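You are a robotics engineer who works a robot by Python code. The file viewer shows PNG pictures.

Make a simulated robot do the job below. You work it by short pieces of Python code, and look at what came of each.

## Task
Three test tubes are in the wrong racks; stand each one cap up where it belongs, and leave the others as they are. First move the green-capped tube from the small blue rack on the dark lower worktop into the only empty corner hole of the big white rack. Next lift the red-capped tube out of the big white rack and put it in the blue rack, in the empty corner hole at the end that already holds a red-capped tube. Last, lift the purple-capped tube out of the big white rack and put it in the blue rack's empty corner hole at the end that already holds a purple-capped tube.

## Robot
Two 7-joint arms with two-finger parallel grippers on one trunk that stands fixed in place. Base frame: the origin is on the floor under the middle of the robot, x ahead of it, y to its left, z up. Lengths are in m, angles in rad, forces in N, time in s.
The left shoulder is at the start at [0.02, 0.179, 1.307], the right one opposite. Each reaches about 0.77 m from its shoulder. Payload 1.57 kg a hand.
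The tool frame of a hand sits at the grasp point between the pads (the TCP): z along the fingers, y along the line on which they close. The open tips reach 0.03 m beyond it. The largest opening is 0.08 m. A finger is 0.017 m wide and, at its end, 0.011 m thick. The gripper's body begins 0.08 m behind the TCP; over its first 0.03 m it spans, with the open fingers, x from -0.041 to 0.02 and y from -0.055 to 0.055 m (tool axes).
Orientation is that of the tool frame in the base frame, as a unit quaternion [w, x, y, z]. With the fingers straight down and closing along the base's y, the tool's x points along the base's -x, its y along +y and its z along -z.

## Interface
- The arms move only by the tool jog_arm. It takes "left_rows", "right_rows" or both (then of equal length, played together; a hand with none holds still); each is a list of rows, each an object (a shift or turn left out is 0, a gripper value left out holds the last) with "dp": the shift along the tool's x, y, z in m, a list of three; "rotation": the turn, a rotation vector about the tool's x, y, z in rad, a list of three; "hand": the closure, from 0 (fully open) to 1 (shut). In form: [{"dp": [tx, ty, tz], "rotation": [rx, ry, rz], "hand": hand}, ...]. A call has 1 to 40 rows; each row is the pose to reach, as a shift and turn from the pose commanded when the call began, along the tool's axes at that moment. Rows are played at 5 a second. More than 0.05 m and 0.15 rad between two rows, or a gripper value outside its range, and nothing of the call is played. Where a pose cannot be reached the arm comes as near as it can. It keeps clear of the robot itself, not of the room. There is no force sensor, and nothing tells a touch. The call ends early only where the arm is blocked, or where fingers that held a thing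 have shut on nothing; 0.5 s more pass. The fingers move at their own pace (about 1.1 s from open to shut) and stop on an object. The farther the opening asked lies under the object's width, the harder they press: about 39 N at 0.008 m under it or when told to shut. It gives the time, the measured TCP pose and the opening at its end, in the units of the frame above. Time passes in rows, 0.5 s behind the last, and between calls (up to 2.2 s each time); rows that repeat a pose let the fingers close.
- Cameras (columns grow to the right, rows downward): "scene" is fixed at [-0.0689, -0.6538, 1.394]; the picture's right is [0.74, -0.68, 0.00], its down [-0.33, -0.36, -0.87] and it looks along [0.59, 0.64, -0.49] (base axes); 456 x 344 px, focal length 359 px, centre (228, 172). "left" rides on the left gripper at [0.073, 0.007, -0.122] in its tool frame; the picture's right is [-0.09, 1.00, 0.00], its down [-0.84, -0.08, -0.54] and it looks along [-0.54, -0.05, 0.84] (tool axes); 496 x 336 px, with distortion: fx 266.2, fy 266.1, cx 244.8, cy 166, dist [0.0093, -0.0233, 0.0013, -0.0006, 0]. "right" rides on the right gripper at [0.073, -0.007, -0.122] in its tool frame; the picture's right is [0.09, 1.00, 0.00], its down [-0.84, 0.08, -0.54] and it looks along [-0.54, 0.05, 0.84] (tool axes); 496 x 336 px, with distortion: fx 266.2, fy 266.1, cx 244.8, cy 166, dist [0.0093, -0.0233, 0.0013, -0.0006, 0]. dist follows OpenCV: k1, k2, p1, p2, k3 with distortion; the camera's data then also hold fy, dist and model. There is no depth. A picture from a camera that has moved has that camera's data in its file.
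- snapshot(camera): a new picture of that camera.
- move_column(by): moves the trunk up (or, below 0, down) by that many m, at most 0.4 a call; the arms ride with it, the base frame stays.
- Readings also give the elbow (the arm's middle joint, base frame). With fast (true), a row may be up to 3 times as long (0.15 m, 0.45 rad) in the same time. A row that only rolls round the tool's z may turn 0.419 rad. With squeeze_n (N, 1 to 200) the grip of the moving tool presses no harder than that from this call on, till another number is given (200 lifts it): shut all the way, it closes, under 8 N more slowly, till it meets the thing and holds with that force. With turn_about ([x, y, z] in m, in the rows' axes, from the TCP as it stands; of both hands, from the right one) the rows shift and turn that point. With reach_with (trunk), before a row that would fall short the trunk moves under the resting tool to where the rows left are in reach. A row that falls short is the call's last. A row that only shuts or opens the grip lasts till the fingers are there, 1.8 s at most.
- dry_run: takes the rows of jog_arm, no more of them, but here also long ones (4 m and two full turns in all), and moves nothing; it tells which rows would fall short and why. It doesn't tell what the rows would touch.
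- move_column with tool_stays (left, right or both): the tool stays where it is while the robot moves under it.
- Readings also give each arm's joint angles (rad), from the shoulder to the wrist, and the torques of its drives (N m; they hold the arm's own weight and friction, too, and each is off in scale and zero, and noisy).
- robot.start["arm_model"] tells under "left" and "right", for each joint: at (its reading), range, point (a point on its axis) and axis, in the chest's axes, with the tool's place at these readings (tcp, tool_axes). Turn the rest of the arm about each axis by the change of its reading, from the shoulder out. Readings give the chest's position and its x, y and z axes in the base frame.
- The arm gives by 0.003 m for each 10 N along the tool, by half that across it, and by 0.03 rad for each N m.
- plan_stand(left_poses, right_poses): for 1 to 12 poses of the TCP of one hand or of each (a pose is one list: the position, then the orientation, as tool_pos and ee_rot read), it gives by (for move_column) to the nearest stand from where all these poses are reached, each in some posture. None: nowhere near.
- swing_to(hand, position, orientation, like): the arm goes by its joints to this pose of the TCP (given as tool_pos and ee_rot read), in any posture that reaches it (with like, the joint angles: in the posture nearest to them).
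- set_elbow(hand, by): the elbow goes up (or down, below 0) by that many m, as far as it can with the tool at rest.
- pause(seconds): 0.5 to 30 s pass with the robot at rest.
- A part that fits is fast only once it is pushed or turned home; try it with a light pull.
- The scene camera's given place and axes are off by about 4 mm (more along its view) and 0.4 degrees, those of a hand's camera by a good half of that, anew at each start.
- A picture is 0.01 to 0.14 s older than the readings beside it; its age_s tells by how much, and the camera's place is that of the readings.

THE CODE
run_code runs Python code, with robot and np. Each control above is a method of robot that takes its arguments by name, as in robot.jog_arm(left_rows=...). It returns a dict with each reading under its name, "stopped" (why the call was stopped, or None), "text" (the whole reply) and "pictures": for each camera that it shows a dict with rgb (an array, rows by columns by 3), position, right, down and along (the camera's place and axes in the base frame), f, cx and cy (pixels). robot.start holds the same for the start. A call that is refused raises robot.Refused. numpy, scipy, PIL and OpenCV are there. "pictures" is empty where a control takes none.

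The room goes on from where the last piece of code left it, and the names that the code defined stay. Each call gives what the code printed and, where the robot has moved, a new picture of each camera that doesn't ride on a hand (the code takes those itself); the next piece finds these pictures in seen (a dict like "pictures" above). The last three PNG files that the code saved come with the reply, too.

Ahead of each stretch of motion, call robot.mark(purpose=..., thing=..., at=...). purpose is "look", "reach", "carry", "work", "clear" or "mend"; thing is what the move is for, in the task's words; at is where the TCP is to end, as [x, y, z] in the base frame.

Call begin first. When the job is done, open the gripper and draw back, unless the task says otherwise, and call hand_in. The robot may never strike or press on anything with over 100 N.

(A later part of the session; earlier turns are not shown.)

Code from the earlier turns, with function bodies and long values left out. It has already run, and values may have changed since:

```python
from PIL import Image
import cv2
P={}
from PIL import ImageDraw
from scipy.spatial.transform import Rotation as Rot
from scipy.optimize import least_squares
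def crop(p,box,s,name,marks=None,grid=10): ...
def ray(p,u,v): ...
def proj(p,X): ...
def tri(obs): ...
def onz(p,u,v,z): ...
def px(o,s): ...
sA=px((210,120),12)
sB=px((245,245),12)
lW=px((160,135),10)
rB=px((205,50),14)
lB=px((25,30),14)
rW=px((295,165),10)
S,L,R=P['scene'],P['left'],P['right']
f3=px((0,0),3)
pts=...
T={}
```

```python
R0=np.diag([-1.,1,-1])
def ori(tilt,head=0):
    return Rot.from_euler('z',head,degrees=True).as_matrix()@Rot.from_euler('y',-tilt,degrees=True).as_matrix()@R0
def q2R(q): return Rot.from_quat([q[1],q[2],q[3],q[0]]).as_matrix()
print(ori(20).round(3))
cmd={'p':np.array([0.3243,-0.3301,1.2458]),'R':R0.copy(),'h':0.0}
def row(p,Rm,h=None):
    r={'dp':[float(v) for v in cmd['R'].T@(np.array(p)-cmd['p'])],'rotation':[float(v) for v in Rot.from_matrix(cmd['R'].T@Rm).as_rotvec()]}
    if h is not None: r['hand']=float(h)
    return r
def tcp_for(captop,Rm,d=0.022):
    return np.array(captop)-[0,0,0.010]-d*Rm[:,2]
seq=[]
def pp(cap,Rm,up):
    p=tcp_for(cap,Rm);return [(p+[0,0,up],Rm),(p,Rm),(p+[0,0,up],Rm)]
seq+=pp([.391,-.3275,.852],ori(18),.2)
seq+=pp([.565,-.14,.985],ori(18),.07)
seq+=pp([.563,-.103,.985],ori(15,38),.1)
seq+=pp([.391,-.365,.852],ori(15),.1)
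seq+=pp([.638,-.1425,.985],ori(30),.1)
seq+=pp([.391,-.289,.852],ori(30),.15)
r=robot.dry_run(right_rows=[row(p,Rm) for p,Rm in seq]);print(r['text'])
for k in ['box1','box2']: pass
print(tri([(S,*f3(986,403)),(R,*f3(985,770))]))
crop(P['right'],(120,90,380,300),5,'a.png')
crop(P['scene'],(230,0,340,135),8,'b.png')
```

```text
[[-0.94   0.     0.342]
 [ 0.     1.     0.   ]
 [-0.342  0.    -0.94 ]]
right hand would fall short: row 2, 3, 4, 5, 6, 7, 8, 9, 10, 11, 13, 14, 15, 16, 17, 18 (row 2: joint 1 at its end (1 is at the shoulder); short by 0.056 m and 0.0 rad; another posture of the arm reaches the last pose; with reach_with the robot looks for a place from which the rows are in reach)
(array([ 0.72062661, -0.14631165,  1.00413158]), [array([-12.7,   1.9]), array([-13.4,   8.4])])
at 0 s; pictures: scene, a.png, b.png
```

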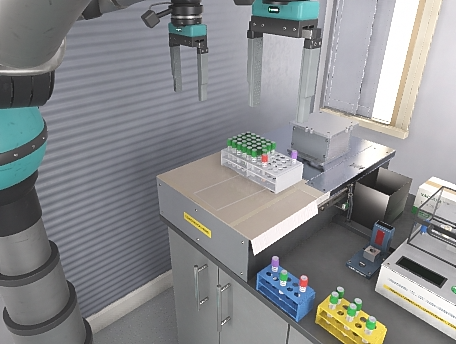

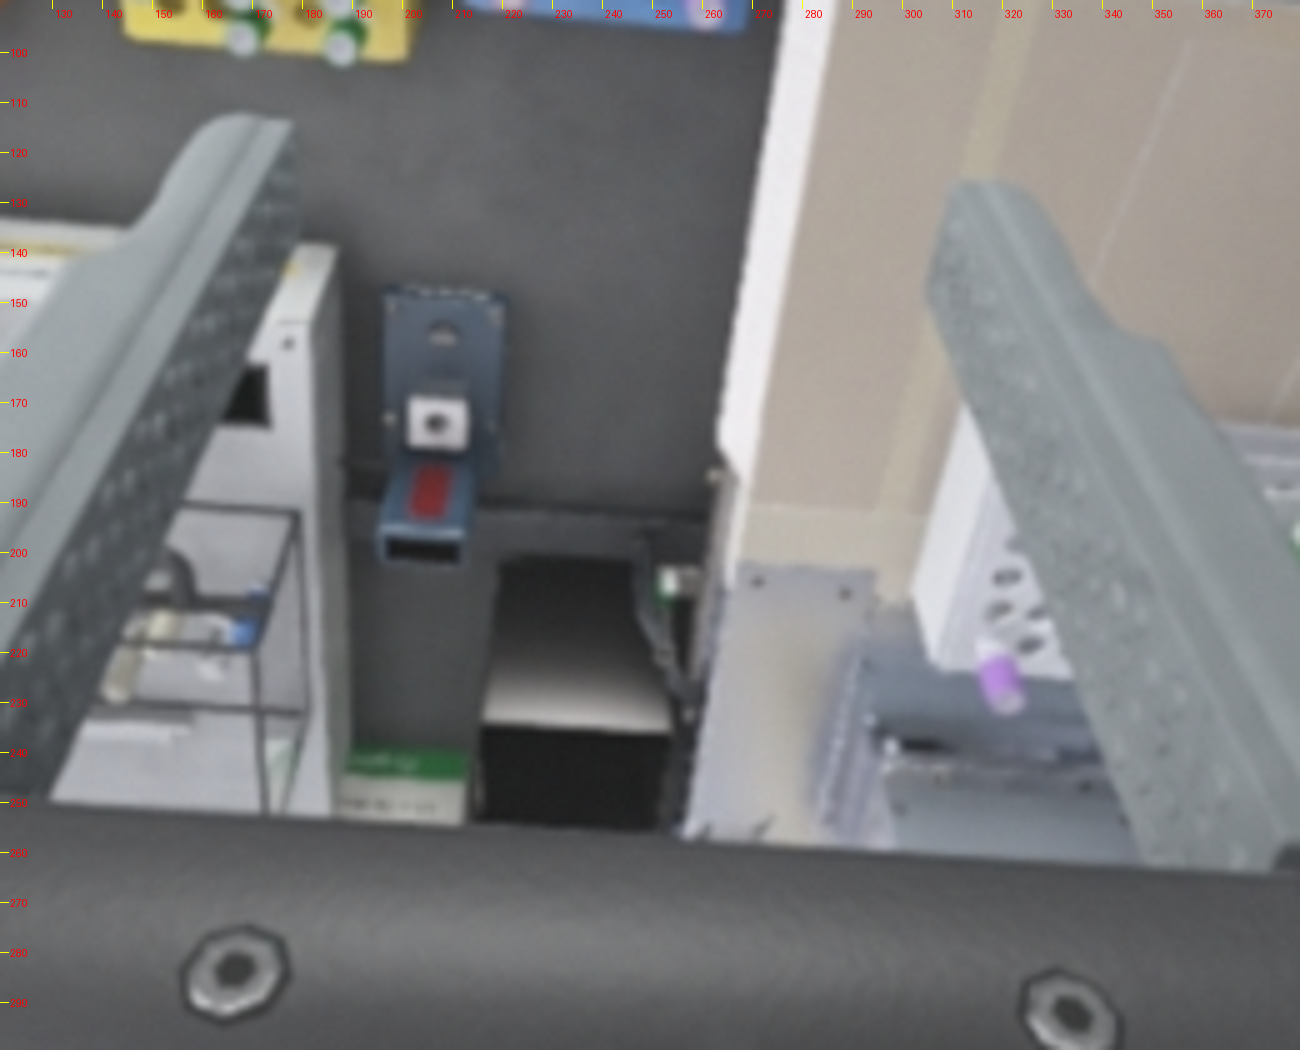

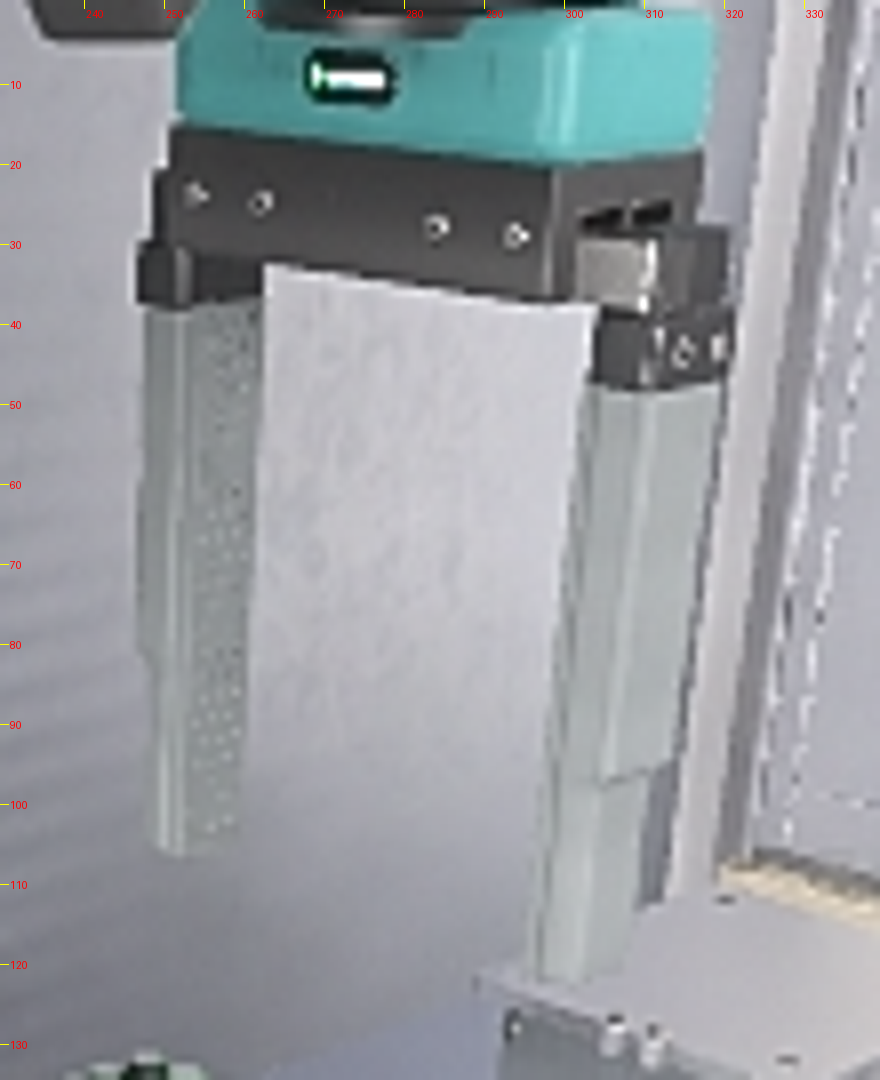

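```python
AM=robot.start['arm_model']['right']
rng=np.array(AM['range']);q0=np.array(AM['at'])
chest=np.array([0,0,1.307])
def fk(q,AM=AM,full=False,ch=None):
    ch=chest if ch is None else np.array(ch)
    Rm=np.eye(3);t=np.zeros(3);pts=[]
    for i in range(7):
        a=np.array(AM['axis'][i]);a/=np.linalg.norm(a);p=np.array(AM['point'][i])
        pts.append(Rm@p+t+ch)
        Ri=Rot.from_rotvec(a*(q[i]-AM['at'][i])).as_matrix()
        t=t+Rm@(p-Ri@p);Rm=Rm@Ri
    out=(Rm@np.array(AM['tcp'])+t+ch,Rm@np.array(AM['tool_axes']).T)
    return out+(pts,) if full else out
def ik(p,Rm,qi,w=0.003,ch=None):
    def f(q):
        a,b=fk(q,ch=ch);return np.r_[a-p,0.3*Rot.from_matrix(b@Rm.T).as_rotvec(),w*(q-qi)]
    s=least_squares(f,np.clip(qi,rng[:,0]+.021,rng[:,1]-.021),bounds=(rng[:,0]+.02,rng[:,1]-.02))
    return s.x,np.linalg.norm(s.fun[:6])
np.set_printoptions(suppress=True,precision=4,linewidth=160)
pre=tcp_for([.391,-.3275,.852],ori(18))+[0,0,.16]
for qi in [[0.3,1.0,0.5,1.9,2.1,-1.4,0.4],[0.8,0.9,1.2,1.9,1.5,-1.2,0.4],[0.0,1.3,0.3,1.9,1.5,-1.2,0.4],[0.3,0.6,0.5,1.9,1.5,-1.2,0.4]]:
    q,e=ik(pre,ori(18),np.array(qi));print('start',q.round(2),round(e,4),fk(q,full=True)[2][3].round(3))
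    print(np.array([fk(q0+(q-q0)*s)[0] for s in np.linspace(0,1,6)]).round(3).tolist())
    for p,Rm in seq:
        q,e=ik(p,Rm,q);print('   ',p.round(3),q.round(2),round(e,4),fk(q,full=True)[2][3].round(3))
```

```text
start [ 0.19  1.06 -0.18  2.03  0.98 -1.54  0.48] 0.0001 [ 0.075 -0.431  1.169]
[[0.324, -0.33, 1.246], [0.325, -0.372, 1.203], [0.33, -0.393, 1.152], [0.341, -0.392, 1.101], [0.359, -0.37, 1.056], [0.384, -0.328, 1.023]]
    [ 0.384 -0.328  1.063] [ 0.28  1.09 -0.15  2.06  1.06 -1.64  0.5 ] 0.0 [ 0.085 -0.436  1.182]
    [ 0.384 -0.328  0.863] [ 0.08  0.86 -0.36  1.69  0.72 -1.16  0.36] 0.0 [ 0.062 -0.394  1.112]
    [ 0.384 -0.328  1.063] [ 0.29  1.12 -0.18  2.06  1.08 -1.62  0.52] 0.0 [ 0.084 -0.439  1.188]
    [ 0.558 -0.14   1.066] [ 1.    0.34 -0.68  1.33  0.65 -1.72  0.52] 0.0001 [ 0.268 -0.259  1.175]
    [ 0.558 -0.14   0.996] [ 0.9   0.33 -0.71  1.25  0.6  -1.55  0.51] 0.0 [ 0.254 -0.256  1.149]
    [ 0.558 -0.14   1.066] [ 1.    0.34 -0.68  1.32  0.65 -1.72  0.52] 0.0 [ 0.268 -0.26   1.175]
    [ 0.559 -0.107  1.096] [ 1.13  0.3  -0.7   1.18  0.88 -1.73 -0.13] 0.0 [ 0.286 -0.248  1.206]
    [ 0.559 -0.107  0.996] [ 0.98  0.29 -0.75  1.09  0.82 -1.51 -0.19] 0.0 [ 0.268 -0.244  1.166]
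    [ 0.559 -0.107  1.096] [ 1.13  0.3  -0.7   1.18  0.88 -1.73 -0.13] 0.0 [ 0.286 -0.248  1.207]
    [ 0.385 -0.365  0.963] [ 0.11  0.71  0.1   1.82  0.72 -1.67  0.09] 0.0001 [ 0.071 -0.37   1.091]
    [ 0.385 -0.365  0.863] [ 0.05  0.61  0.02  1.58  0.61 -1.38 -0.01] 0.0 [ 0.061 -0.347  1.071]
    [ 0.385 -0.365  0.963] [ 0.11  0.71  0.1   1.82  0.72 -1.66  0.09] 0.0 [ 0.071 -0.371  1.092]
    [ 0.627 -0.142  1.094] [ 1.01  0.12 -0.35  1.12  0.26 -1.55  0.26] 0.0001 [ 0.279 -0.204  1.174]
    [ 0.627 -0.142  0.994] [ 0.88  0.11 -0.38  0.99  0.23 -1.29  0.26] 0.0 [ 0.26  -0.2    1.141]
    [ 0.627 -0.142  1.094] [ 1.01  0.12 -0.35  1.12  0.26 -1.55  0.26] 0.0 [ 0.279 -0.204  1.174]
    [ 0.38  -0.289  1.011] [ 0.02  0.37  0.23  2.22  0.44 -1.75  0.05] 0.0001 [ 0.053 -0.29   1.038]
    [ 0.38  -0.289  0.861] [-0.15  0.27  0.16  1.85  0.33 -1.21 -0.08] 0.0 [ 0.007 -0.261  1.026]
    [ 0.38  -0.289  1.011] [ 0.02  0.38  0.22  2.22  0.45 -1.75  0.06] 0.0 [ 0.052 -0.293  1.04 ]
start [ 0.16  0.88 -0.02  2.03  0.87 -1.69  0.37] 0.0001 [ 0.078 -0.404  1.128]
[[0.324, -0.33, 1.246], [0.325, -0.373, 1.202], [0.33, -0.394, 1.151], [0.342, -0.393, 1.1], [0.36, -0.369, 1.055], [0.384, -0.328, 1.023]]
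    [ 0.384 -0.328  1.063] [ 0.25  0.91 -0.01  2.06  0.94 -1.8   0.4 ] 0.0 [ 0.092 -0.409  1.141]
    [ 0.384 -0.328  0.863] [ 0.02  0.73 -0.19  1.69  0.65 -1.25  0.24] 0.0 [ 0.053 -0.369  1.087]
    [ 0.384 -0.328  1.063] [ 0.25  0.95 -0.03  2.06  0.97 -1.77  0.42] 0.0 [ 0.09  -0.415  1.149]
    [ 0.558 -0.14   1.066] [ 0.96  0.28 -0.56  1.33  0.54 -1.76  0.45] 0.0001 [ 0.266 -0.244  1.163]
    [ 0.558 -0.14   0.996] [ 0.85  0.27 -0.59  1.25  0.5  -1.59  0.44] 0.0 [ 0.25  -0.242  1.137]
    [ 0.558 -0.14   1.066] [ 0.96  0.28 -0.56  1.32  0.54 -1.76  0.45] 0.0 [ 0.266 -0.244  1.163]
    [ 0.559 -0.107  1.096] [ 1.09  0.25 -0.59  1.18  0.77 -1.78 -0.18] 0.0 [ 0.285 -0.236  1.196]
    [ 0.559 -0.107  0.996] [ 0.94  0.24 -0.63  1.09  0.72 -1.56 -0.24] 0.0 [ 0.265 -0.233  1.157]
    [ 0.559 -0.107  1.096] [ 1.09  0.25 -0.59  1.18  0.78 -1.78 -0.18] 0.0 [ 0.285 -0.236  1.197]
    [ 0.385 -0.365  0.963] [ 0.13  0.59  0.19  1.82  0.61 -1.75 -0.01] 0.0001 [ 0.078 -0.346  1.073]
    [ 0.385 -0.365  0.863] [ 0.06  0.51  0.12  1.58  0.53 -1.44 -0.1 ] 0.0 [ 0.064 -0.324  1.057]
    [ 0.385 -0.365  0.963] [ 0.13  0.59  0.18  1.82  0.62 -1.74 -0.01] 0.0 [ 0.078 -0.346  1.074]
    [ 0.627 -0.142  1.094] [ 0.99  0.07 -0.26  1.12  0.17 -1.56  0.2 ] 0.0001 [ 0.278 -0.192  1.17 ]
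    [ 0.627 -0.142  0.994] [ 0.86  0.06 -0.28  0.99  0.15 -1.3   0.2 ] 0.0 [ 0.258 -0.189  1.138]
    [ 0.627 -0.142  1.094] [ 0.99  0.07 -0.26  1.12  0.17 -1.56  0.2 ] 0.0 [ 0.278 -0.192  1.17 ]
    [ 0.38  -0.289  1.011] [ 0.05  0.28  0.28  2.22  0.38 -1.79 -0.04] 0.0001 [ 0.06  -0.267  1.031]
    [ 0.38  -0.289  0.861] [-0.13  0.19  0.22  1.85  0.3  -1.24 -0.17] 0.0 [ 0.01  -0.24   1.021]
    [ 0.38  -0.289  1.011] [ 0.04  0.29  0.27  2.22  0.39 -1.79 -0.03] 0.0 [ 0.059 -0.27   1.032]
start [ 0.21  1.1  -0.22  2.03  1.   -1.51  0.5 ] 0.0001 [ 0.076 -0.436  1.178]
[[0.324, -0.33, 1.246], [0.325, -0.372, 1.203], [0.33, -0.393, 1.153], [0.34, -0.393, 1.102], [0.359, -0.37, 1.056], [0.384, -0.328, 1.023]]
    [ 0.384 -0.328  1.063] [ 0.29  1.13 -0.19  2.06  1.08 -1.6   0.52] 0.0 [ 0.084 -0.44   1.191]
    [ 0.384 -0.328  0.863] [ 0.1   0.89 -0.4   1.69  0.74 -1.14  0.38] 0.0 [ 0.064 -0.398  1.118]
    [ 0.384 -0.328  1.063] [ 0.3   1.15 -0.22  2.06  1.1  -1.58  0.53] 0.0 [ 0.084 -0.442  1.196]
    [ 0.558 -0.14   1.066] [ 1.01  0.35 -0.71  1.33  0.68 -1.71  0.54] 0.0001 [ 0.269 -0.263  1.178]
    [ 0.558 -0.14   0.996] [ 0.91  0.34 -0.74  1.25  0.63 -1.54  0.52] 0.0 [ 0.255 -0.259  1.151]
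    [ 0.558 -0.14   1.066] [ 1.02  0.35 -0.71  1.32  0.68 -1.7   0.54] 0.0 [ 0.269 -0.263  1.178]
    [ 0.559 -0.107  1.096] [ 1.14  0.31 -0.73  1.18  0.9  -1.72 -0.12] 0.0 [ 0.286 -0.251  1.209]
    [ 0.559 -0.107  0.996] [ 0.99  0.3  -0.77  1.09  0.84 -1.5  -0.18] 0.0 [ 0.269 -0.246  1.168]
    [ 0.559 -0.107  1.096] [ 1.14  0.31 -0.73  1.18  0.9  -1.72 -0.12] 0.0 [ 0.286 -0.251  1.209]
    [ 0.385 -0.365  0.963] [ 0.1   0.74  0.07  1.82  0.74 -1.65  0.11] 0.0001 [ 0.07  -0.376  1.097]
    [ 0.385 -0.365  0.863] [ 0.05  0.64 -0.01  1.58  0.63 -1.36  0.01] 0.0 [ 0.061 -0.352  1.075]
    [ 0.385 -0.365  0.963] [ 0.1   0.74  0.07  1.82  0.74 -1.64  0.12] 0.0 [ 0.07  -0.377  1.097]
    [ 0.627 -0.142  1.094] [ 1.01  0.13 -0.38  1.12  0.28 -1.55  0.27] 0.0001 [ 0.28  -0.208  1.175]
    [ 0.627 -0.142  0.994] [ 0.88  0.12 -0.4   0.99  0.25 -1.29  0.27] 0.0 [ 0.261 -0.203  1.142]
    [ 0.627 -0.142  1.094] [ 1.01  0.13 -0.38  1.12  0.29 -1.55  0.28] 0.0 [ 0.28  -0.208  1.175]
    [ 0.38  -0.289  1.011] [ 0.02  0.39  0.22  2.22  0.45 -1.74  0.07] 0.0001 [ 0.052 -0.295  1.04 ]
    [ 0.38  -0.289  0.861] [-0.15  0.29  0.14  1.85  0.34 -1.2  -0.06] 0.0 [ 0.006 -0.266  1.028]
    [ 0.38  -0.289  1.011] [ 0.01  0.4   0.21  2.22  0.46 -1.73  0.08] 0.0 [ 0.051 -0.299  1.042]
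start [ 0.16  0.93 -0.06  2.03  0.9  -1.65  0.4 ] 0.0 [ 0.077 -0.412  1.139]
[[0.324, -0.33, 1.246], [0.325, -0.372, 1.202], [0.33, -0.393, 1.151], [0.341, -0.392, 1.1], [0.36, -0.369, 1.055], [0.384, -0.328, 1.023]]
    [ 0.384 -0.328  1.063] [ 0.25  0.96 -0.05  2.06  0.98 -1.76  0.43] 0.0 [ 0.09  -0.418  1.152]
    [ 0.384 -0.328  0.863] [ 0.04  0.77 -0.24  1.69  0.67 -1.23  0.27] 0.0 [ 0.055 -0.377  1.094]
    [ 0.384 -0.328  1.063] [ 0.26  1.   -0.07  2.06  1.   -1.72  0.45] 0.0 [ 0.088 -0.423  1.16 ]
    [ 0.558 -0.14   1.066] [ 0.97  0.3  -0.59  1.33  0.57 -1.75  0.47] 0.0001 [ 0.267 -0.249  1.166]
    [ 0.558 -0.14   0.996] [ 0.86  0.29 -0.62  1.25  0.53 -1.58  0.46] 0.0 [ 0.251 -0.246  1.14 ]
    [ 0.558 -0.14   1.066] [ 0.97  0.3  -0.59  1.32  0.57 -1.75  0.47] 0.0 [ 0.267 -0.249  1.166]
    [ 0.559 -0.107  1.096] [ 1.1   0.27 -0.62  1.18  0.8  -1.77 -0.16] 0.0 [ 0.285 -0.24   1.199]
    [ 0.559 -0.107  0.996] [ 0.95  0.26 -0.67  1.09  0.75 -1.54 -0.22] 0.0 [ 0.266 -0.236  1.159]
    [ 0.559 -0.107  1.096] [ 1.1   0.27 -0.62  1.18  0.81 -1.77 -0.16] 0.0 [ 0.285 -0.24   1.199]
    [ 0.385 -0.365  0.963] [ 0.12  0.62  0.16  1.82  0.64 -1.73  0.02] 0.0001 [ 0.076 -0.352  1.078]
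    [ 0.385 -0.365  0.863] [ 0.06  0.54  0.09  1.58  0.55 -1.42 -0.08] 0.0 [ 0.063 -0.33   1.06 ]
    [ 0.385 -0.365  0.963] [ 0.12  0.63  0.16  1.82  0.65 -1.72  0.02] 0.0 [ 0.076 -0.353  1.078]
    [ 0.627 -0.142  1.094] [ 0.99  0.08 -0.28  1.12  0.2  -1.56  0.22] 0.0001 [ 0.278 -0.195  1.171]
    [ 0.627 -0.142  0.994] [ 0.86  0.07 -0.3   0.99  0.17 -1.3   0.22] 0.0 [ 0.259 -0.192  1.139]
    [ 0.627 -0.142  1.094] [ 0.99  0.08 -0.28  1.12  0.2  -1.56  0.22] 0.0 [ 0.279 -0.195  1.171]
    [ 0.38  -0.289  1.011] [ 0.04  0.3   0.26  2.22  0.4  -1.78 -0.02] 0.0001 [ 0.058 -0.273  1.033]
    [ 0.38  -0.289  0.861] [-0.14  0.21  0.21  1.85  0.31 -1.23 -0.14] 0.0 [ 0.009 -0.245  1.022]
    [ 0.38  -0.289  1.011] [ 0.04  0.31  0.26  2.22  0.4  -1.78 -0.01] 0.0 [ 0.057 -0.276  1.033]
at 0 s; pictures: none, as the robot has not moved
```

```python
def R2q(Rm):
    q=Rot.from_matrix(Rm).as_quat();return [float(q[3]),float(q[0]),float(q[1]),float(q[2])]
LOG=[];V={}
def rep(r):
    LOG.append((dict(cmd),r))
    p=np.array(r['right_tool_pos']);Rm=q2R(r['right_ee_rot'])
    print('t',r['time'],'stopped',r['stopped'],'pos',p,'err',(p-cmd['p']),'roterr',Rot.from_matrix(Rm@cmd['R'].T).as_rotvec(),'w',r['right_gripper_width'])
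    print('  q',r['right_joint angles'],'tau',r['right_joint torques'],'chest',r['chest position'])
def snap(name,cams=('right',)):
    for c in cams:
        p=robot.snapshot(camera=c)['pictures'][c]
        p['cmd']=dict(cmd);p['read']=LOG[-1][1];p['cam']=c
        V[name+c[0]]=p
    return V[name+cams[0][0]]
def show(p,name='a.png',s=3):
    im=Image.fromarray(p['rgb']); im.resize((im.width*s,im.height*s),Image.LANCZOS).save(name)
Rg=ori(20)
pre=tcp_for([.391,-.329,.852],Rg)+[0,0,.11]
q,e=ik(pre,Rg,np.array([0.19,1.0,-0.18,2.03,0.98,-1.54,0.48]));print(q,e)
robot.mark(purpose='reach',thing='green-capped tube in the blue rack',at=[float(v) for v in pre-[0,0,.11]])
r=robot.swing_to(hand='right',position=[float(v) for v in pre],orientation=R2q(Rg),like=[float(v) for v in q])
cmd.update(p=pre,R=Rg);rep(r);print(r['text'])
p=snap('1',('right','scene','left'));show(p)
print({k:v for k,v in p.items() if k not in('rgb','read')})
```

```text
[ 0.0681  1.003  -0.1804  1.9792  0.8623 -1.3913  0.4448] 1.4224564200248275e-05
t 2.8 stopped None pos [ 0.3838 -0.3301  0.9719] err [ 0.0003 -0.0011 -0.0008] roterr [-0.0016  0.0053 -0.0023] w 0.0799
  q [0.079, 1.005, -0.19, 1.976, 0.864, -1.396, 0.45] tau [9.57, 5.9, 4.63, 1.9, -0.16, 0.38, -0.15] chest [0.0005, -0.0007, 1.306]
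time: 2.8
left_tool_pos: [0.4001, -0.0165, 1.1842]
left_ee_rot: [-0.001, 0.0, 1.0, 0.0]
left_gripper_width: 0.0799
left_joint angles: [1.684, 0.274, -1.421, 1.569, -1.461, 1.751, -1.829]
left_joint torques: [14.56, 1.39, 4.73, -0.67, 0.1, -0.04, 0.02]
left_elbow: [0.3033, 0.2317, 1.3453]
right_tool_pos: [0.3838, -0.3301, 0.9719]
right_ee_rot: [0.171, 0.001, 0.985, -0.001]
right_gripper_width: 0.0799
right_joint angles: [0.079, 1.005, -0.19, 1.976, 0.864, -1.396, 0.45]
right_joint torques: [9.57, 5.9, 4.63, 1.9, -0.16, 0.38, -0.15]
right_elbow: [0.0595, -0.4233, 1.1503]
trunk travel left (down, up): [-0.36, 0.21]
chest position: [0.0005, -0.0007, 1.306]
chest axes: [[1.0, 0.0, 0.0], [0.0, 1.0, 0.0], [0.0, 0.0, 1.0]]
{'position': array([ 0.273 , -0.3367,  1.0631]), 'right': array([-0.0864,  0.9957, -0.0316]), 'down': array([0.6042, 0.0776, 0.793 ]), 'along': array([ 0.7922,  0.0494, -0.6084]), 'f': 266.2, 'cx': 244.8, 'cy': 166.0, 'fy': 266.1, 'dist': array([ 0.0093, -0.0233,  0.0013, -0.0006,  0.    ]), 'model': 'radial', 'age_s': 0.063, 'cmd': {'p': array([ 0.3835, -0.329 ,  0.9727]), 'R': array([[-0.9397,  0.    ,  0.342 ],
       [ 0.    ,  1.    ,  0.    ],
       [-0.342 ,  0.    , -0.9397]]), 'h': 0.0}, 'cam': 'right'}
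at 3 s; pictures: scene, a.png
```

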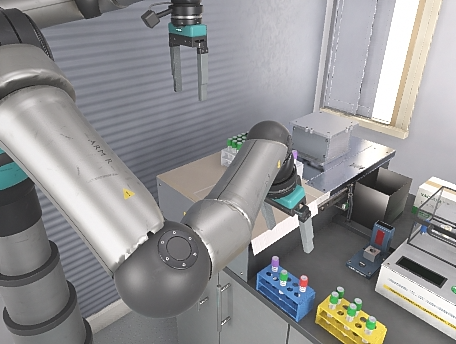

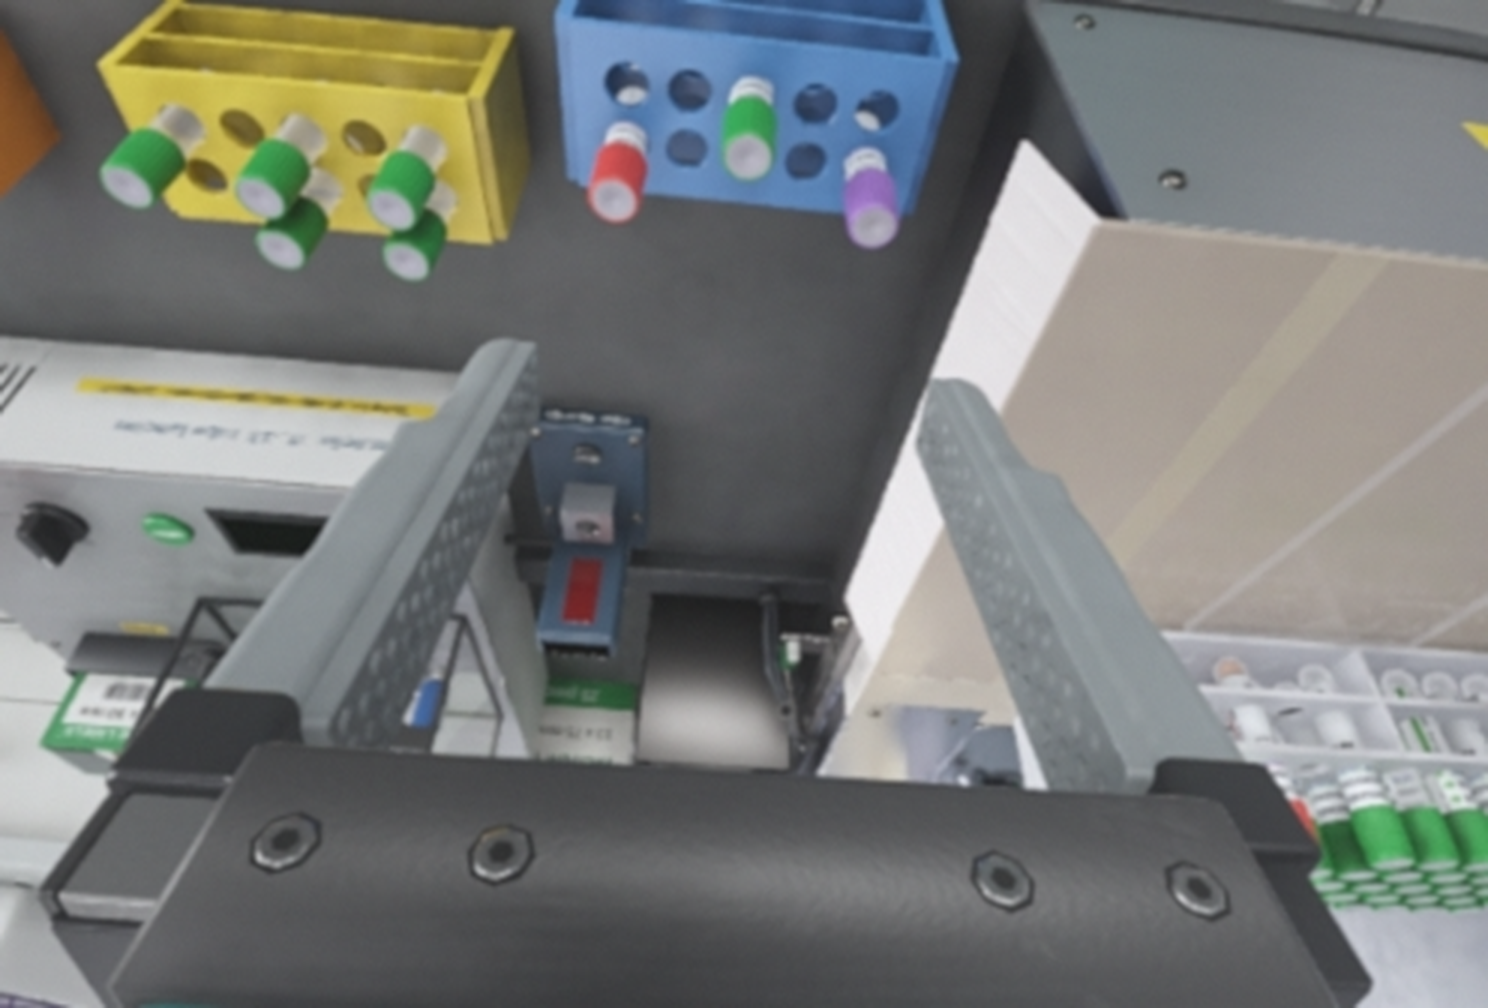

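```python
P['right'].update(read=robot.start,cam='right');P['left'].update(read=robot.start,cam='left');P['scene'].update(read=robot.start,cam='scene')
V['0r']=P['right'];V['0l']=P['left'];V['0s']=P['scene']
def camR(p): return np.stack([p['right'],p['down'],p['along']],1)
def he(p):
    r=p['read'];Rm=q2R(r['right_ee_rot']);t=np.array(r['right_tool_pos'])
    return Rm.T@(p['position']-t),Rm.T@camR(p)
for k in ['0r','1r']: print(*he(V[k]),sep='\n')
print(V['1l']['position'],V['0l']['position'],V['1l']['along'],V['0l']['along'])
crop(V['1r'],(180,0,330,90),10,'a.png')
crop(V['1r'],(140,100,360,200),7,'b.png')
crop(V['1s'],(245,185,345,300),9,'c.png')
```

```text
[ 0.0718 -0.008  -0.1206]
[[ 0.0923 -0.8365 -0.54  ]
 [ 0.9958  0.0774  0.0503]
 [-0.0002 -0.5423  0.8402]]
[ 0.0736 -0.007  -0.1232]
[[ 0.0936 -0.836  -0.5407]
 [ 0.9955  0.0777  0.0522]
 [-0.0017 -0.5431  0.8397]]
[ 0.3278 -0.0094  1.3059] [ 0.3279 -0.0094  1.3059] [ 0.5407 -0.0507 -0.8396] [ 0.5409 -0.0508 -0.8395]
at 3 s; pictures: a.png, b.png, c.png
```

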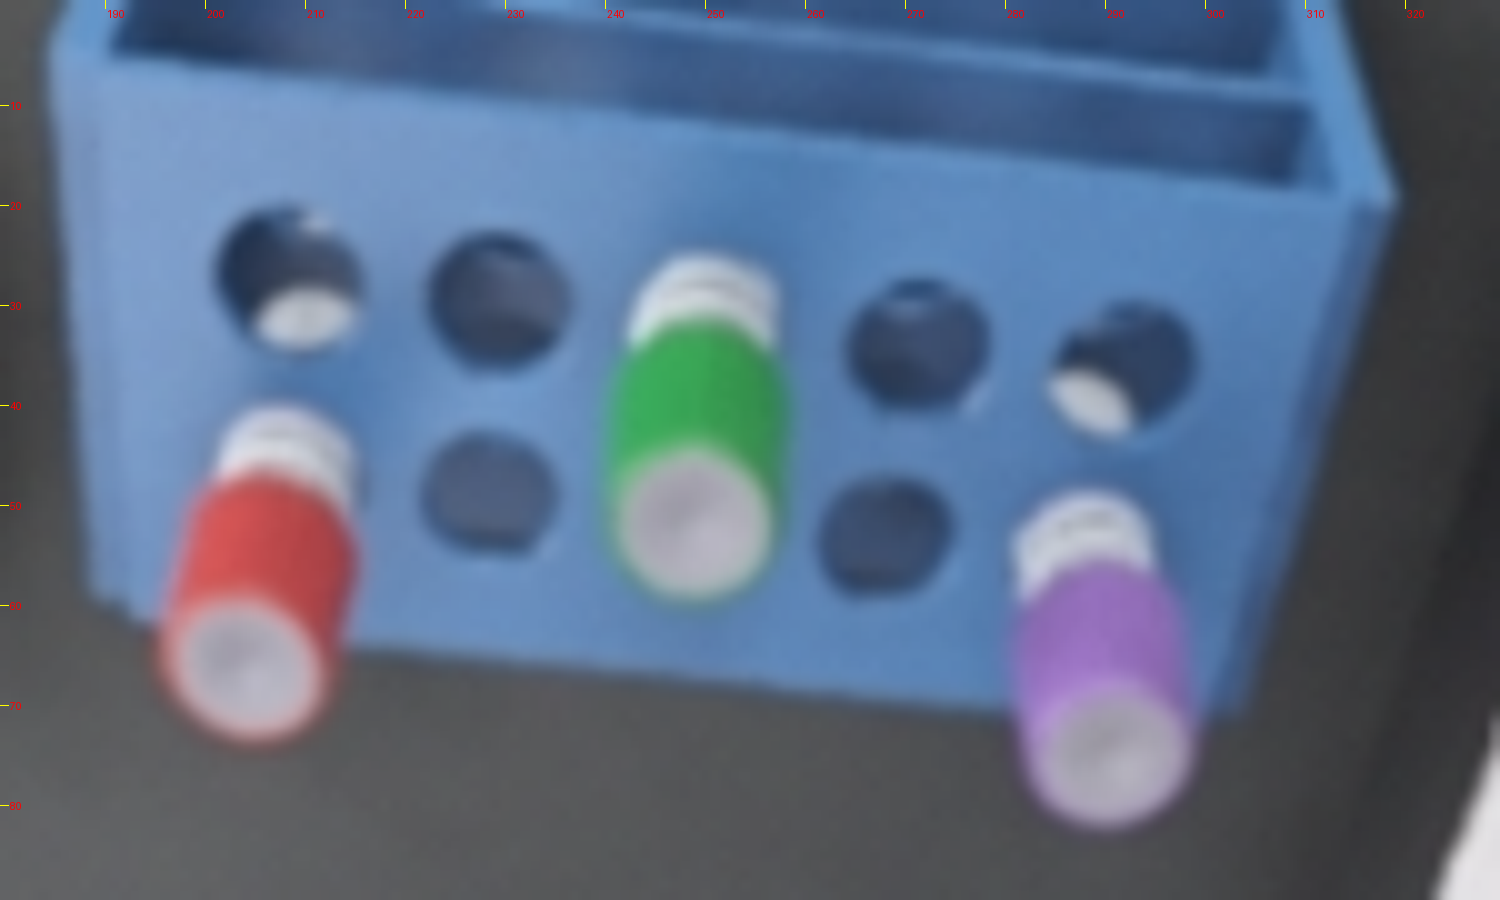

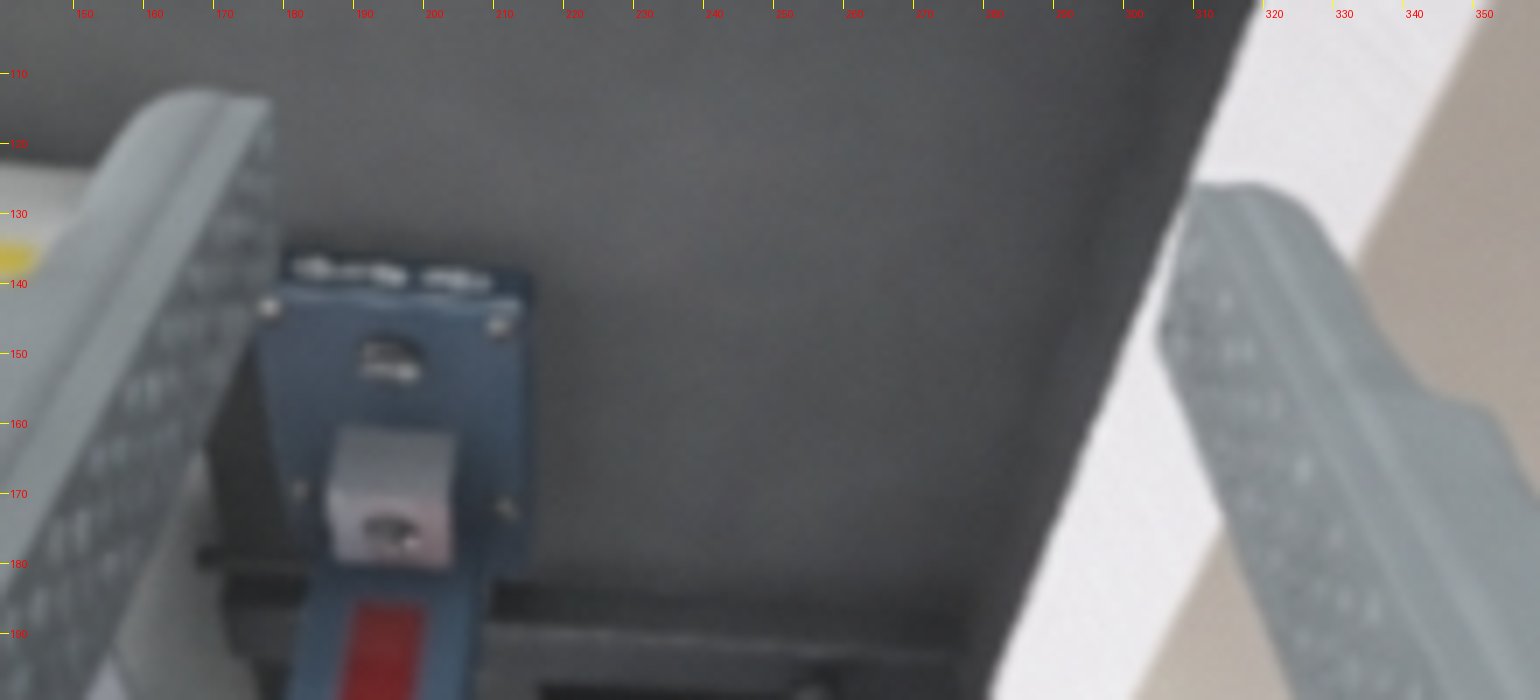

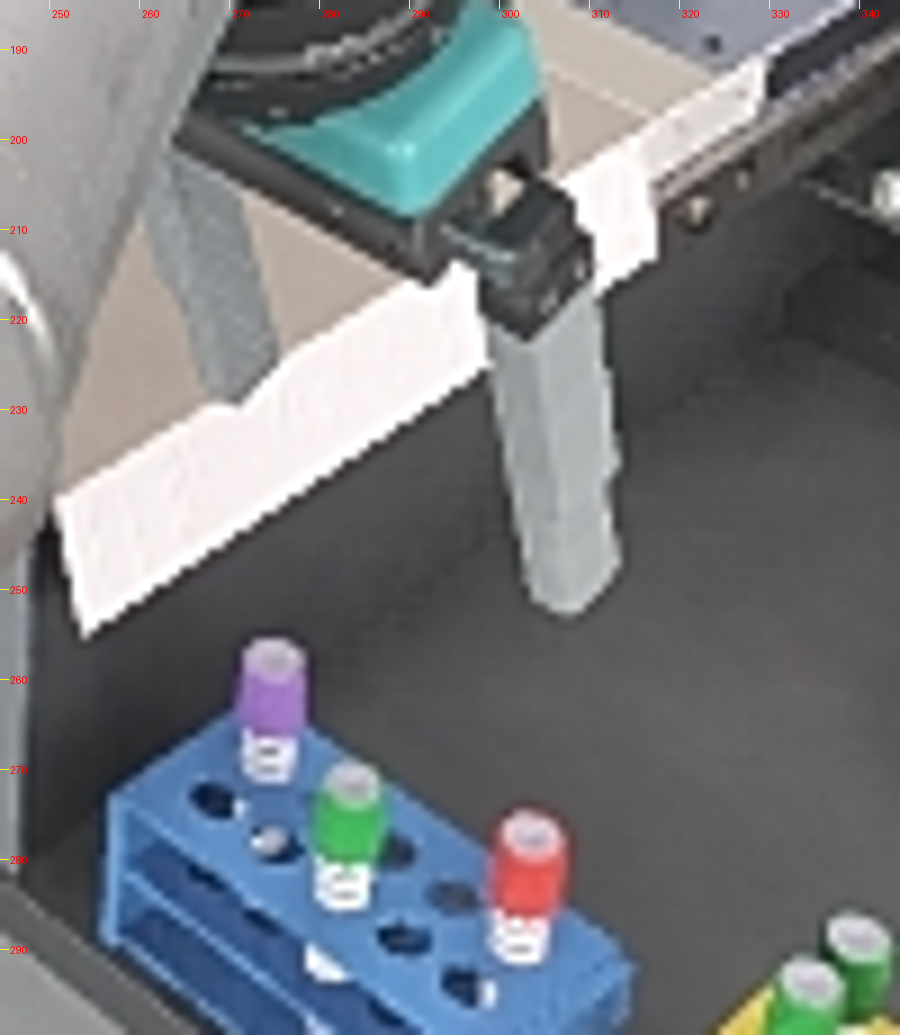

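```python
HE_t=np.array([0.073,-0.007,-0.122])
U,_,Vt=np.linalg.svd(he(V['0r'])[1]+he(V['1r'])[1]);HE_R=U@Vt
OBS=[]  # (view,name,u,v,sigma)
ren={'b_h_red':'B00','b_h_2':'B01','b_h_4':'B03','b_h_purple':'B04','b_h_f2':'B11','b_h_f3':'B12','w_h29':'W29','w_h09':'W09'}
for k,o in pts.items():
    for p,u,v in o:
        vn='0'+p['cam'][0]
        sg=0.3 if (k.startswith(('b_h','w_g')) or k in('b_green','b_red','b_purple','w_red','w_purple')) else 0.8
        OBS.append((vn,ren.get(k,k),u,v,sg))
def add(view,f,d,sg=0.3):
    for k,(X,Y) in d.items(): OBS.append((view,k,*f(X,Y),sg))
add('0l',lW,{'W08':(297,393),'W19':(210,492),'W28':(342,570),'W38':(364,649),'W48':(378,728),'W47':(486,723),'W37':(472,642),'W06':(522,377)})
add('0r',rB,{'B13':(644,513)})
f=px((180,0),10)
add('1r',f,{'B00':(290,278),'B01':(499,302),'B03':(918,347),'B04':(1124,369),'B11':(489,494),'B13':(886,537),'b_green':(694,523),'b_red':(249,669),'b_purple':(1113,757)})
add('1r',f3,{'paper':(1025,140),'unit_nr':(1101,220)},0.8)
f=px((140,100),7)
add('1r',f,{'sc1':(269,306),'sc2':(498,325),'sc_h':(391,531)},0.5)
f=px((120,90),5);add('0r',f,{'sc1':(393,304),'sc2':(496,313),'sc_h':(437,423)},0.6)
# gripper features (tool frame)
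f=px((140,100),7)
add('1r',f,{'Ftip+-':(271,98),'Ftip++':(1192,184),'Ftip-+':(1157,338)},0.6)
add('1r',f3,{'Fs1-':(285,843),'Fs2-':(501,854),'Fs2+':(1003,881),'Fs1+':(1198,891)},0.6)
f=px((230,0),8);add('0s',f,{'Fs1+':(195,194),'Fs2+':(260,203),'Fs2-':(437,226),'Fs1-':(515,236),'Ftip++':(186,856),'Ftip+-':(527,975)},0.7)
f=px((245,185),9);add('1s',f,{'Ftip++':(236,407),'Ftip-+':(282,367)},0.7)
SIG=dict(tool=(0.0008,0.002),cam=(0.0008,0.002),cmd=(0.0012,0.006))
def rv(v): return Rot.from_rotvec(v).as_matrix()
def lg(M): return Rot.from_matrix(M).as_rotvec()
def orth(M):
    U,_,Vt=np.linalg.svd(M);return U@Vt
def mk(p,t,Rm):
    q=dict(p);q.update(position=t,right=Rm[:,0],down=Rm[:,1],along=Rm[:,2]);return q
PAR={'her':np.zeros(6),'sc':np.zeros(6),'lc':np.zeros(6),'B':np.array([.391,-.365,.817,0,.019,.019]),'W':np.array([.565,.027,.948,0,.0186,.0186]),'F':np.array([.02,.034,.019,-.088,.0085,.03])}
def point(par,n,view=None):
    if n[0] in 'BW' and n[1].isdigit():
        g=par[n[0]];i,j=int(n[1]),int(n[2]);s=1 if n[0]=='B' else -1
        c,sn=np.cos(g[3]),np.sin(g[3]);a,b=i*g[4],s*j*g[5]
        return np.array([g[0]+c*a-sn*b,g[1]+sn*a+c*b,g[2]])
    if n[0]=='F':
        F=par['F'];sg=lambda c:1 if c=='+' else -1
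        w=V[view]['read']['right_gripper_width']
        l=[sg(n[4])*F[4],sg(n[5])*w/2,F[5]] if n[1]=='t' else [F[0],sg(n[3])*F[int(n[2])],F[3]]
        t,Rm=tool(par,view[:-1]);return t+Rm@l
    return par[n]
def tool(par,k):
    r=V[k+'r']['read'];d=par['T'+k]
    return np.array(r['right_tool_pos'])+d[:3],rv(d[3:])@q2R(r['right_ee_rot'])
def cam(par,view):
    p=V[view]
    if view[-1]=='r':
        t,Rm=tool(par,view[:-1]);h=par['her'];return mk(p,t+Rm@(HE_t+h[:3]),Rm@rv(h[3:])@HE_R)
    d=par['sc' if view[-1]=='s' else 'lc'];return mk(p,p['position']+d[:3],rv(d[3:])@orth(camR(p)))
def BA(verbose=True):
    views=sorted({o[0] for o in OBS});ks=sorted({v[:-1] for v in views if v[:-1]+'r' in V})
    for k in ks: PAR.setdefault('T'+k,np.zeros(6))
    for n in {o[1] for o in OBS}:
        if n[0] not in 'BWF' and n not in PAR:
            PAR[n]=tri([(cam(PAR,o[0]),o[2],o[3]) for o in OBS if o[1]==n])[0]
    keys=list(PAR);ix=np.cumsum([0]+[len(PAR[k]) for k in keys])
    un=lambda x:{k:x[ix[i]:ix[i+1]] for i,k in enumerate(keys)}
    by={v:[o for o in OBS if o[0]==v] for v in views}
    def res(x,out=None):
        par=un(x);e=[]
        for v in views:
            c=cam(par,v);o=by[v]
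            d=proj(c,np.array([point(par,a[1],v) for a in o]))-np.array([a[2:4] for a in o])
            e.append((d/np.array([a[4] for a in o])[:,None]).ravel())
            if out is not None: out+= [(v,a[1],dd.round(2),a[4]) for a,dd in zip(o,d)]
        e+=[par['her']/([.002]*3+[.004]*3),par['sc']/([.004]*3+[.007]*3),par['lc']/([.0023]*3+[.005]*3)]
        e.append((par['F'][[0,4,5]]-[.02,.0085,.03])/[.001,.0005,.0005])
        for k in ks:
            t,Rm=tool(par,k);p=V[k+'r'];d=par['T'+k]
            e+=[d[:3]/SIG['tool'][0],d[3:]/SIG['tool'][1],(t+Rm@HE_t-p['position'])/SIG['cam'][0],lg(Rm@HE_R@orth(camR(p)).T)/SIG['cam'][1]]
            if 'cmd' in p: e+=[(t-p['cmd']['p'])/SIG['cmd'][0],lg(Rm@p['cmd']['R'].T)/SIG['cmd'][1]]
        return np.concatenate(e)
    s=least_squares(res,np.concatenate([PAR[k] for k in keys]),x_scale=0.001,loss='soft_l1',f_scale=2,max_nfev=12)
    PAR.update(un(s.x));out=[];res(s.x,out)
    global SD;SD=un(np.sqrt(np.diag(np.linalg.pinv(s.jac.T@s.jac))))
    if verbose:
        print('cost',s.cost,'n',len(s.fun),len(s.x))
        for o in out:
            if np.abs(o[2]).max()>2*o[3]: print('  out',o)
BA()
for k in PAR: print(k,PAR[k],SD[k])
```

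```text
cost 23.576127978691787 n 277 114
her [-0.001   0.0005  0.0009 -0.0011 -0.0011 -0.0014] [0.0005 0.0002 0.0008 0.0014 0.0025 0.0022]
sc [ 0.0028  0.0056  0.0004 -0.0101 -0.0031 -0.0034] [0.0019 0.0018 0.0017 0.0021 0.0024 0.0025]
lc [-0.0008 -0.0003  0.0028 -0.003  -0.0013 -0.0013] [0.0015 0.0018 0.0014 0.0028 0.0034 0.0028]
B [ 0.3918 -0.3663  0.8189 -0.0057  0.0184  0.0191] [0.0011 0.0007 0.0016 0.0041 0.0002 0.0001]
W [0.5669 0.025  0.9482 0.0027 0.0183 0.0188] [0.002  0.0023 0.0019 0.0068 0.0002 0.0002]
F [ 0.0196  0.0326  0.0179 -0.0877  0.008   0.03  ] [0.0007 0.0005 0.0003 0.0008 0.0002 0.0005]
T0 [ 0.0008 -0.0006 -0.001   0.0001  0.0001  0.0001] [0.0005 0.0005 0.0006 0.0012 0.0012 0.0013]
T1 [-0.0005  0.0002  0.0006  0.0003 -0.0002  0.0005] [0.0005 0.0005 0.0005 0.0013 0.0013 0.0013]
w_g02 [ 0.5673 -0.0117  0.9832] [0.0018 0.0015 0.0017]
b_red [ 0.4087 -0.3661  0.8543] [0.0011 0.0007 0.0016]
unit_nl [0.3755 0.118  0.8971] [0.0016 0.0025 0.003 ]
sc2 [ 0.5927 -0.3706  0.784 ] [0.004  0.0012 0.0041]
unit_nr [ 0.3749 -0.2471  0.8955] [0.0011 0.0009 0.0016]
w_top_nl [0.5513 0.0473 0.9448] [0.0025 0.0023 0.0029]
b_base_nr [ 0.3751 -0.3861  0.7674] [0.0022 0.0015 0.004 ]
w_g45 [ 0.6401 -0.0693  0.9836] [0.0022 0.0014 0.0018]
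sc1 [ 0.5919 -0.4216  0.7846] [0.0039 0.0015 0.004 ]
w_purple [ 0.64   -0.1438  0.9832] [0.0019 0.0012 0.0016]
w_red [ 0.566  -0.106   0.9833] [0.0017 0.0012 0.0016]
paper [ 0.3739 -0.2598  0.8633] [0.0021 0.0016 0.004 ]
sc_h [ 0.6502 -0.3957  0.8025] [0.0042 0.0014 0.0036]
b_purple [ 0.4093 -0.2899  0.8538] [0.0011 0.0007 0.0015]
w_g05 [ 0.5669 -0.0686  0.9834] [0.0018 0.0013 0.0017]
w_base_nl [0.5519 0.0474 0.8965] [0.0026 0.0023 0.0033]
b_base_nl [ 0.3761 -0.2694  0.7675] [0.0015 0.0012 0.0027]
w_g03 [ 0.567  -0.0307  0.9834] [0.0018 0.0015 0.0017]
w_g00 [0.5673 0.0262 0.9833] [0.0019 0.0017 0.0018]
w_g01 [0.5671 0.0072 0.9834] [0.0018 0.0016 0.0018]
b_green [ 0.3916 -0.3288  0.8537] [0.001  0.0006 0.0015]
w_g40 [0.641  0.0265 0.982 ] [0.0025 0.0018 0.0021]
at 3 s; pictures: none, as the robot has not moved
```

```python
def H(w): return 1-w/0.08
def ease(s): return s*s*(3-2*s)
def line(p,Rm=None,n=6,h=None,hfrac=0.5):
    Rm=cmd['R'] if Rm is None else Rm
    dR=lg(Rm@cmd['R'].T);out=[]
    for i in range(1,n+1):
        s=ease(i/n)
        hh=None if h is None else cmd['h']+(h-cmd['h'])*min(1,i/(n*hfrac))
        out.append((cmd['p']+(np.array(p)-cmd['p'])*s,rv(dR*s)@cmd['R'],hh))
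    return out
def play(path,**kw):
    r=robot.jog_arm(right_rows=[row(*a) for a in path],**kw)
    cmd.update(p=np.array(path[-1][0]),R=path[-1][1])
    hs=[a[2] for a in path if a[2] is not None]
    if hs: cmd['h']=hs[-1]
    rep(r)
    if r['stopped'] or 'short' in r['text']: print(r['text'])
    return r
def mark(pu,th,at): robot.mark(purpose=pu,thing=th,at=[float(v) for v in at])
g1=tcp_for(PAR['b_green'],Rg)
mark('reach','green-capped tube in the blue rack',g1)
r=play(line(g1,n=8,h=H(0.031)))
print(r['pictures'].keys())
p=snap('2',('right','scene','left'));show(p)
crop(p,(150,0,350,200),6,'b.png');crop(V['2s'],(245,225,345,330),10,'c.png')
```

```text
t 4.8 stopped None pos [ 0.3845 -0.3279  0.863 ] err [ 0.0004  0.0009 -0.0014] roterr [-0.0016  0.0053 -0.0023] w 0.0307
  q [0.044, 0.845, -0.318, 1.705, 0.698, -1.141, 0.346] tau [8.27, 5.52, 4.31, 2.54, -0.12, 0.39, -0.05] chest [0.0005, -0.0008, 1.306]
dict_keys([])
at 5 s; pictures: scene, a.png, b.png, c.png
```

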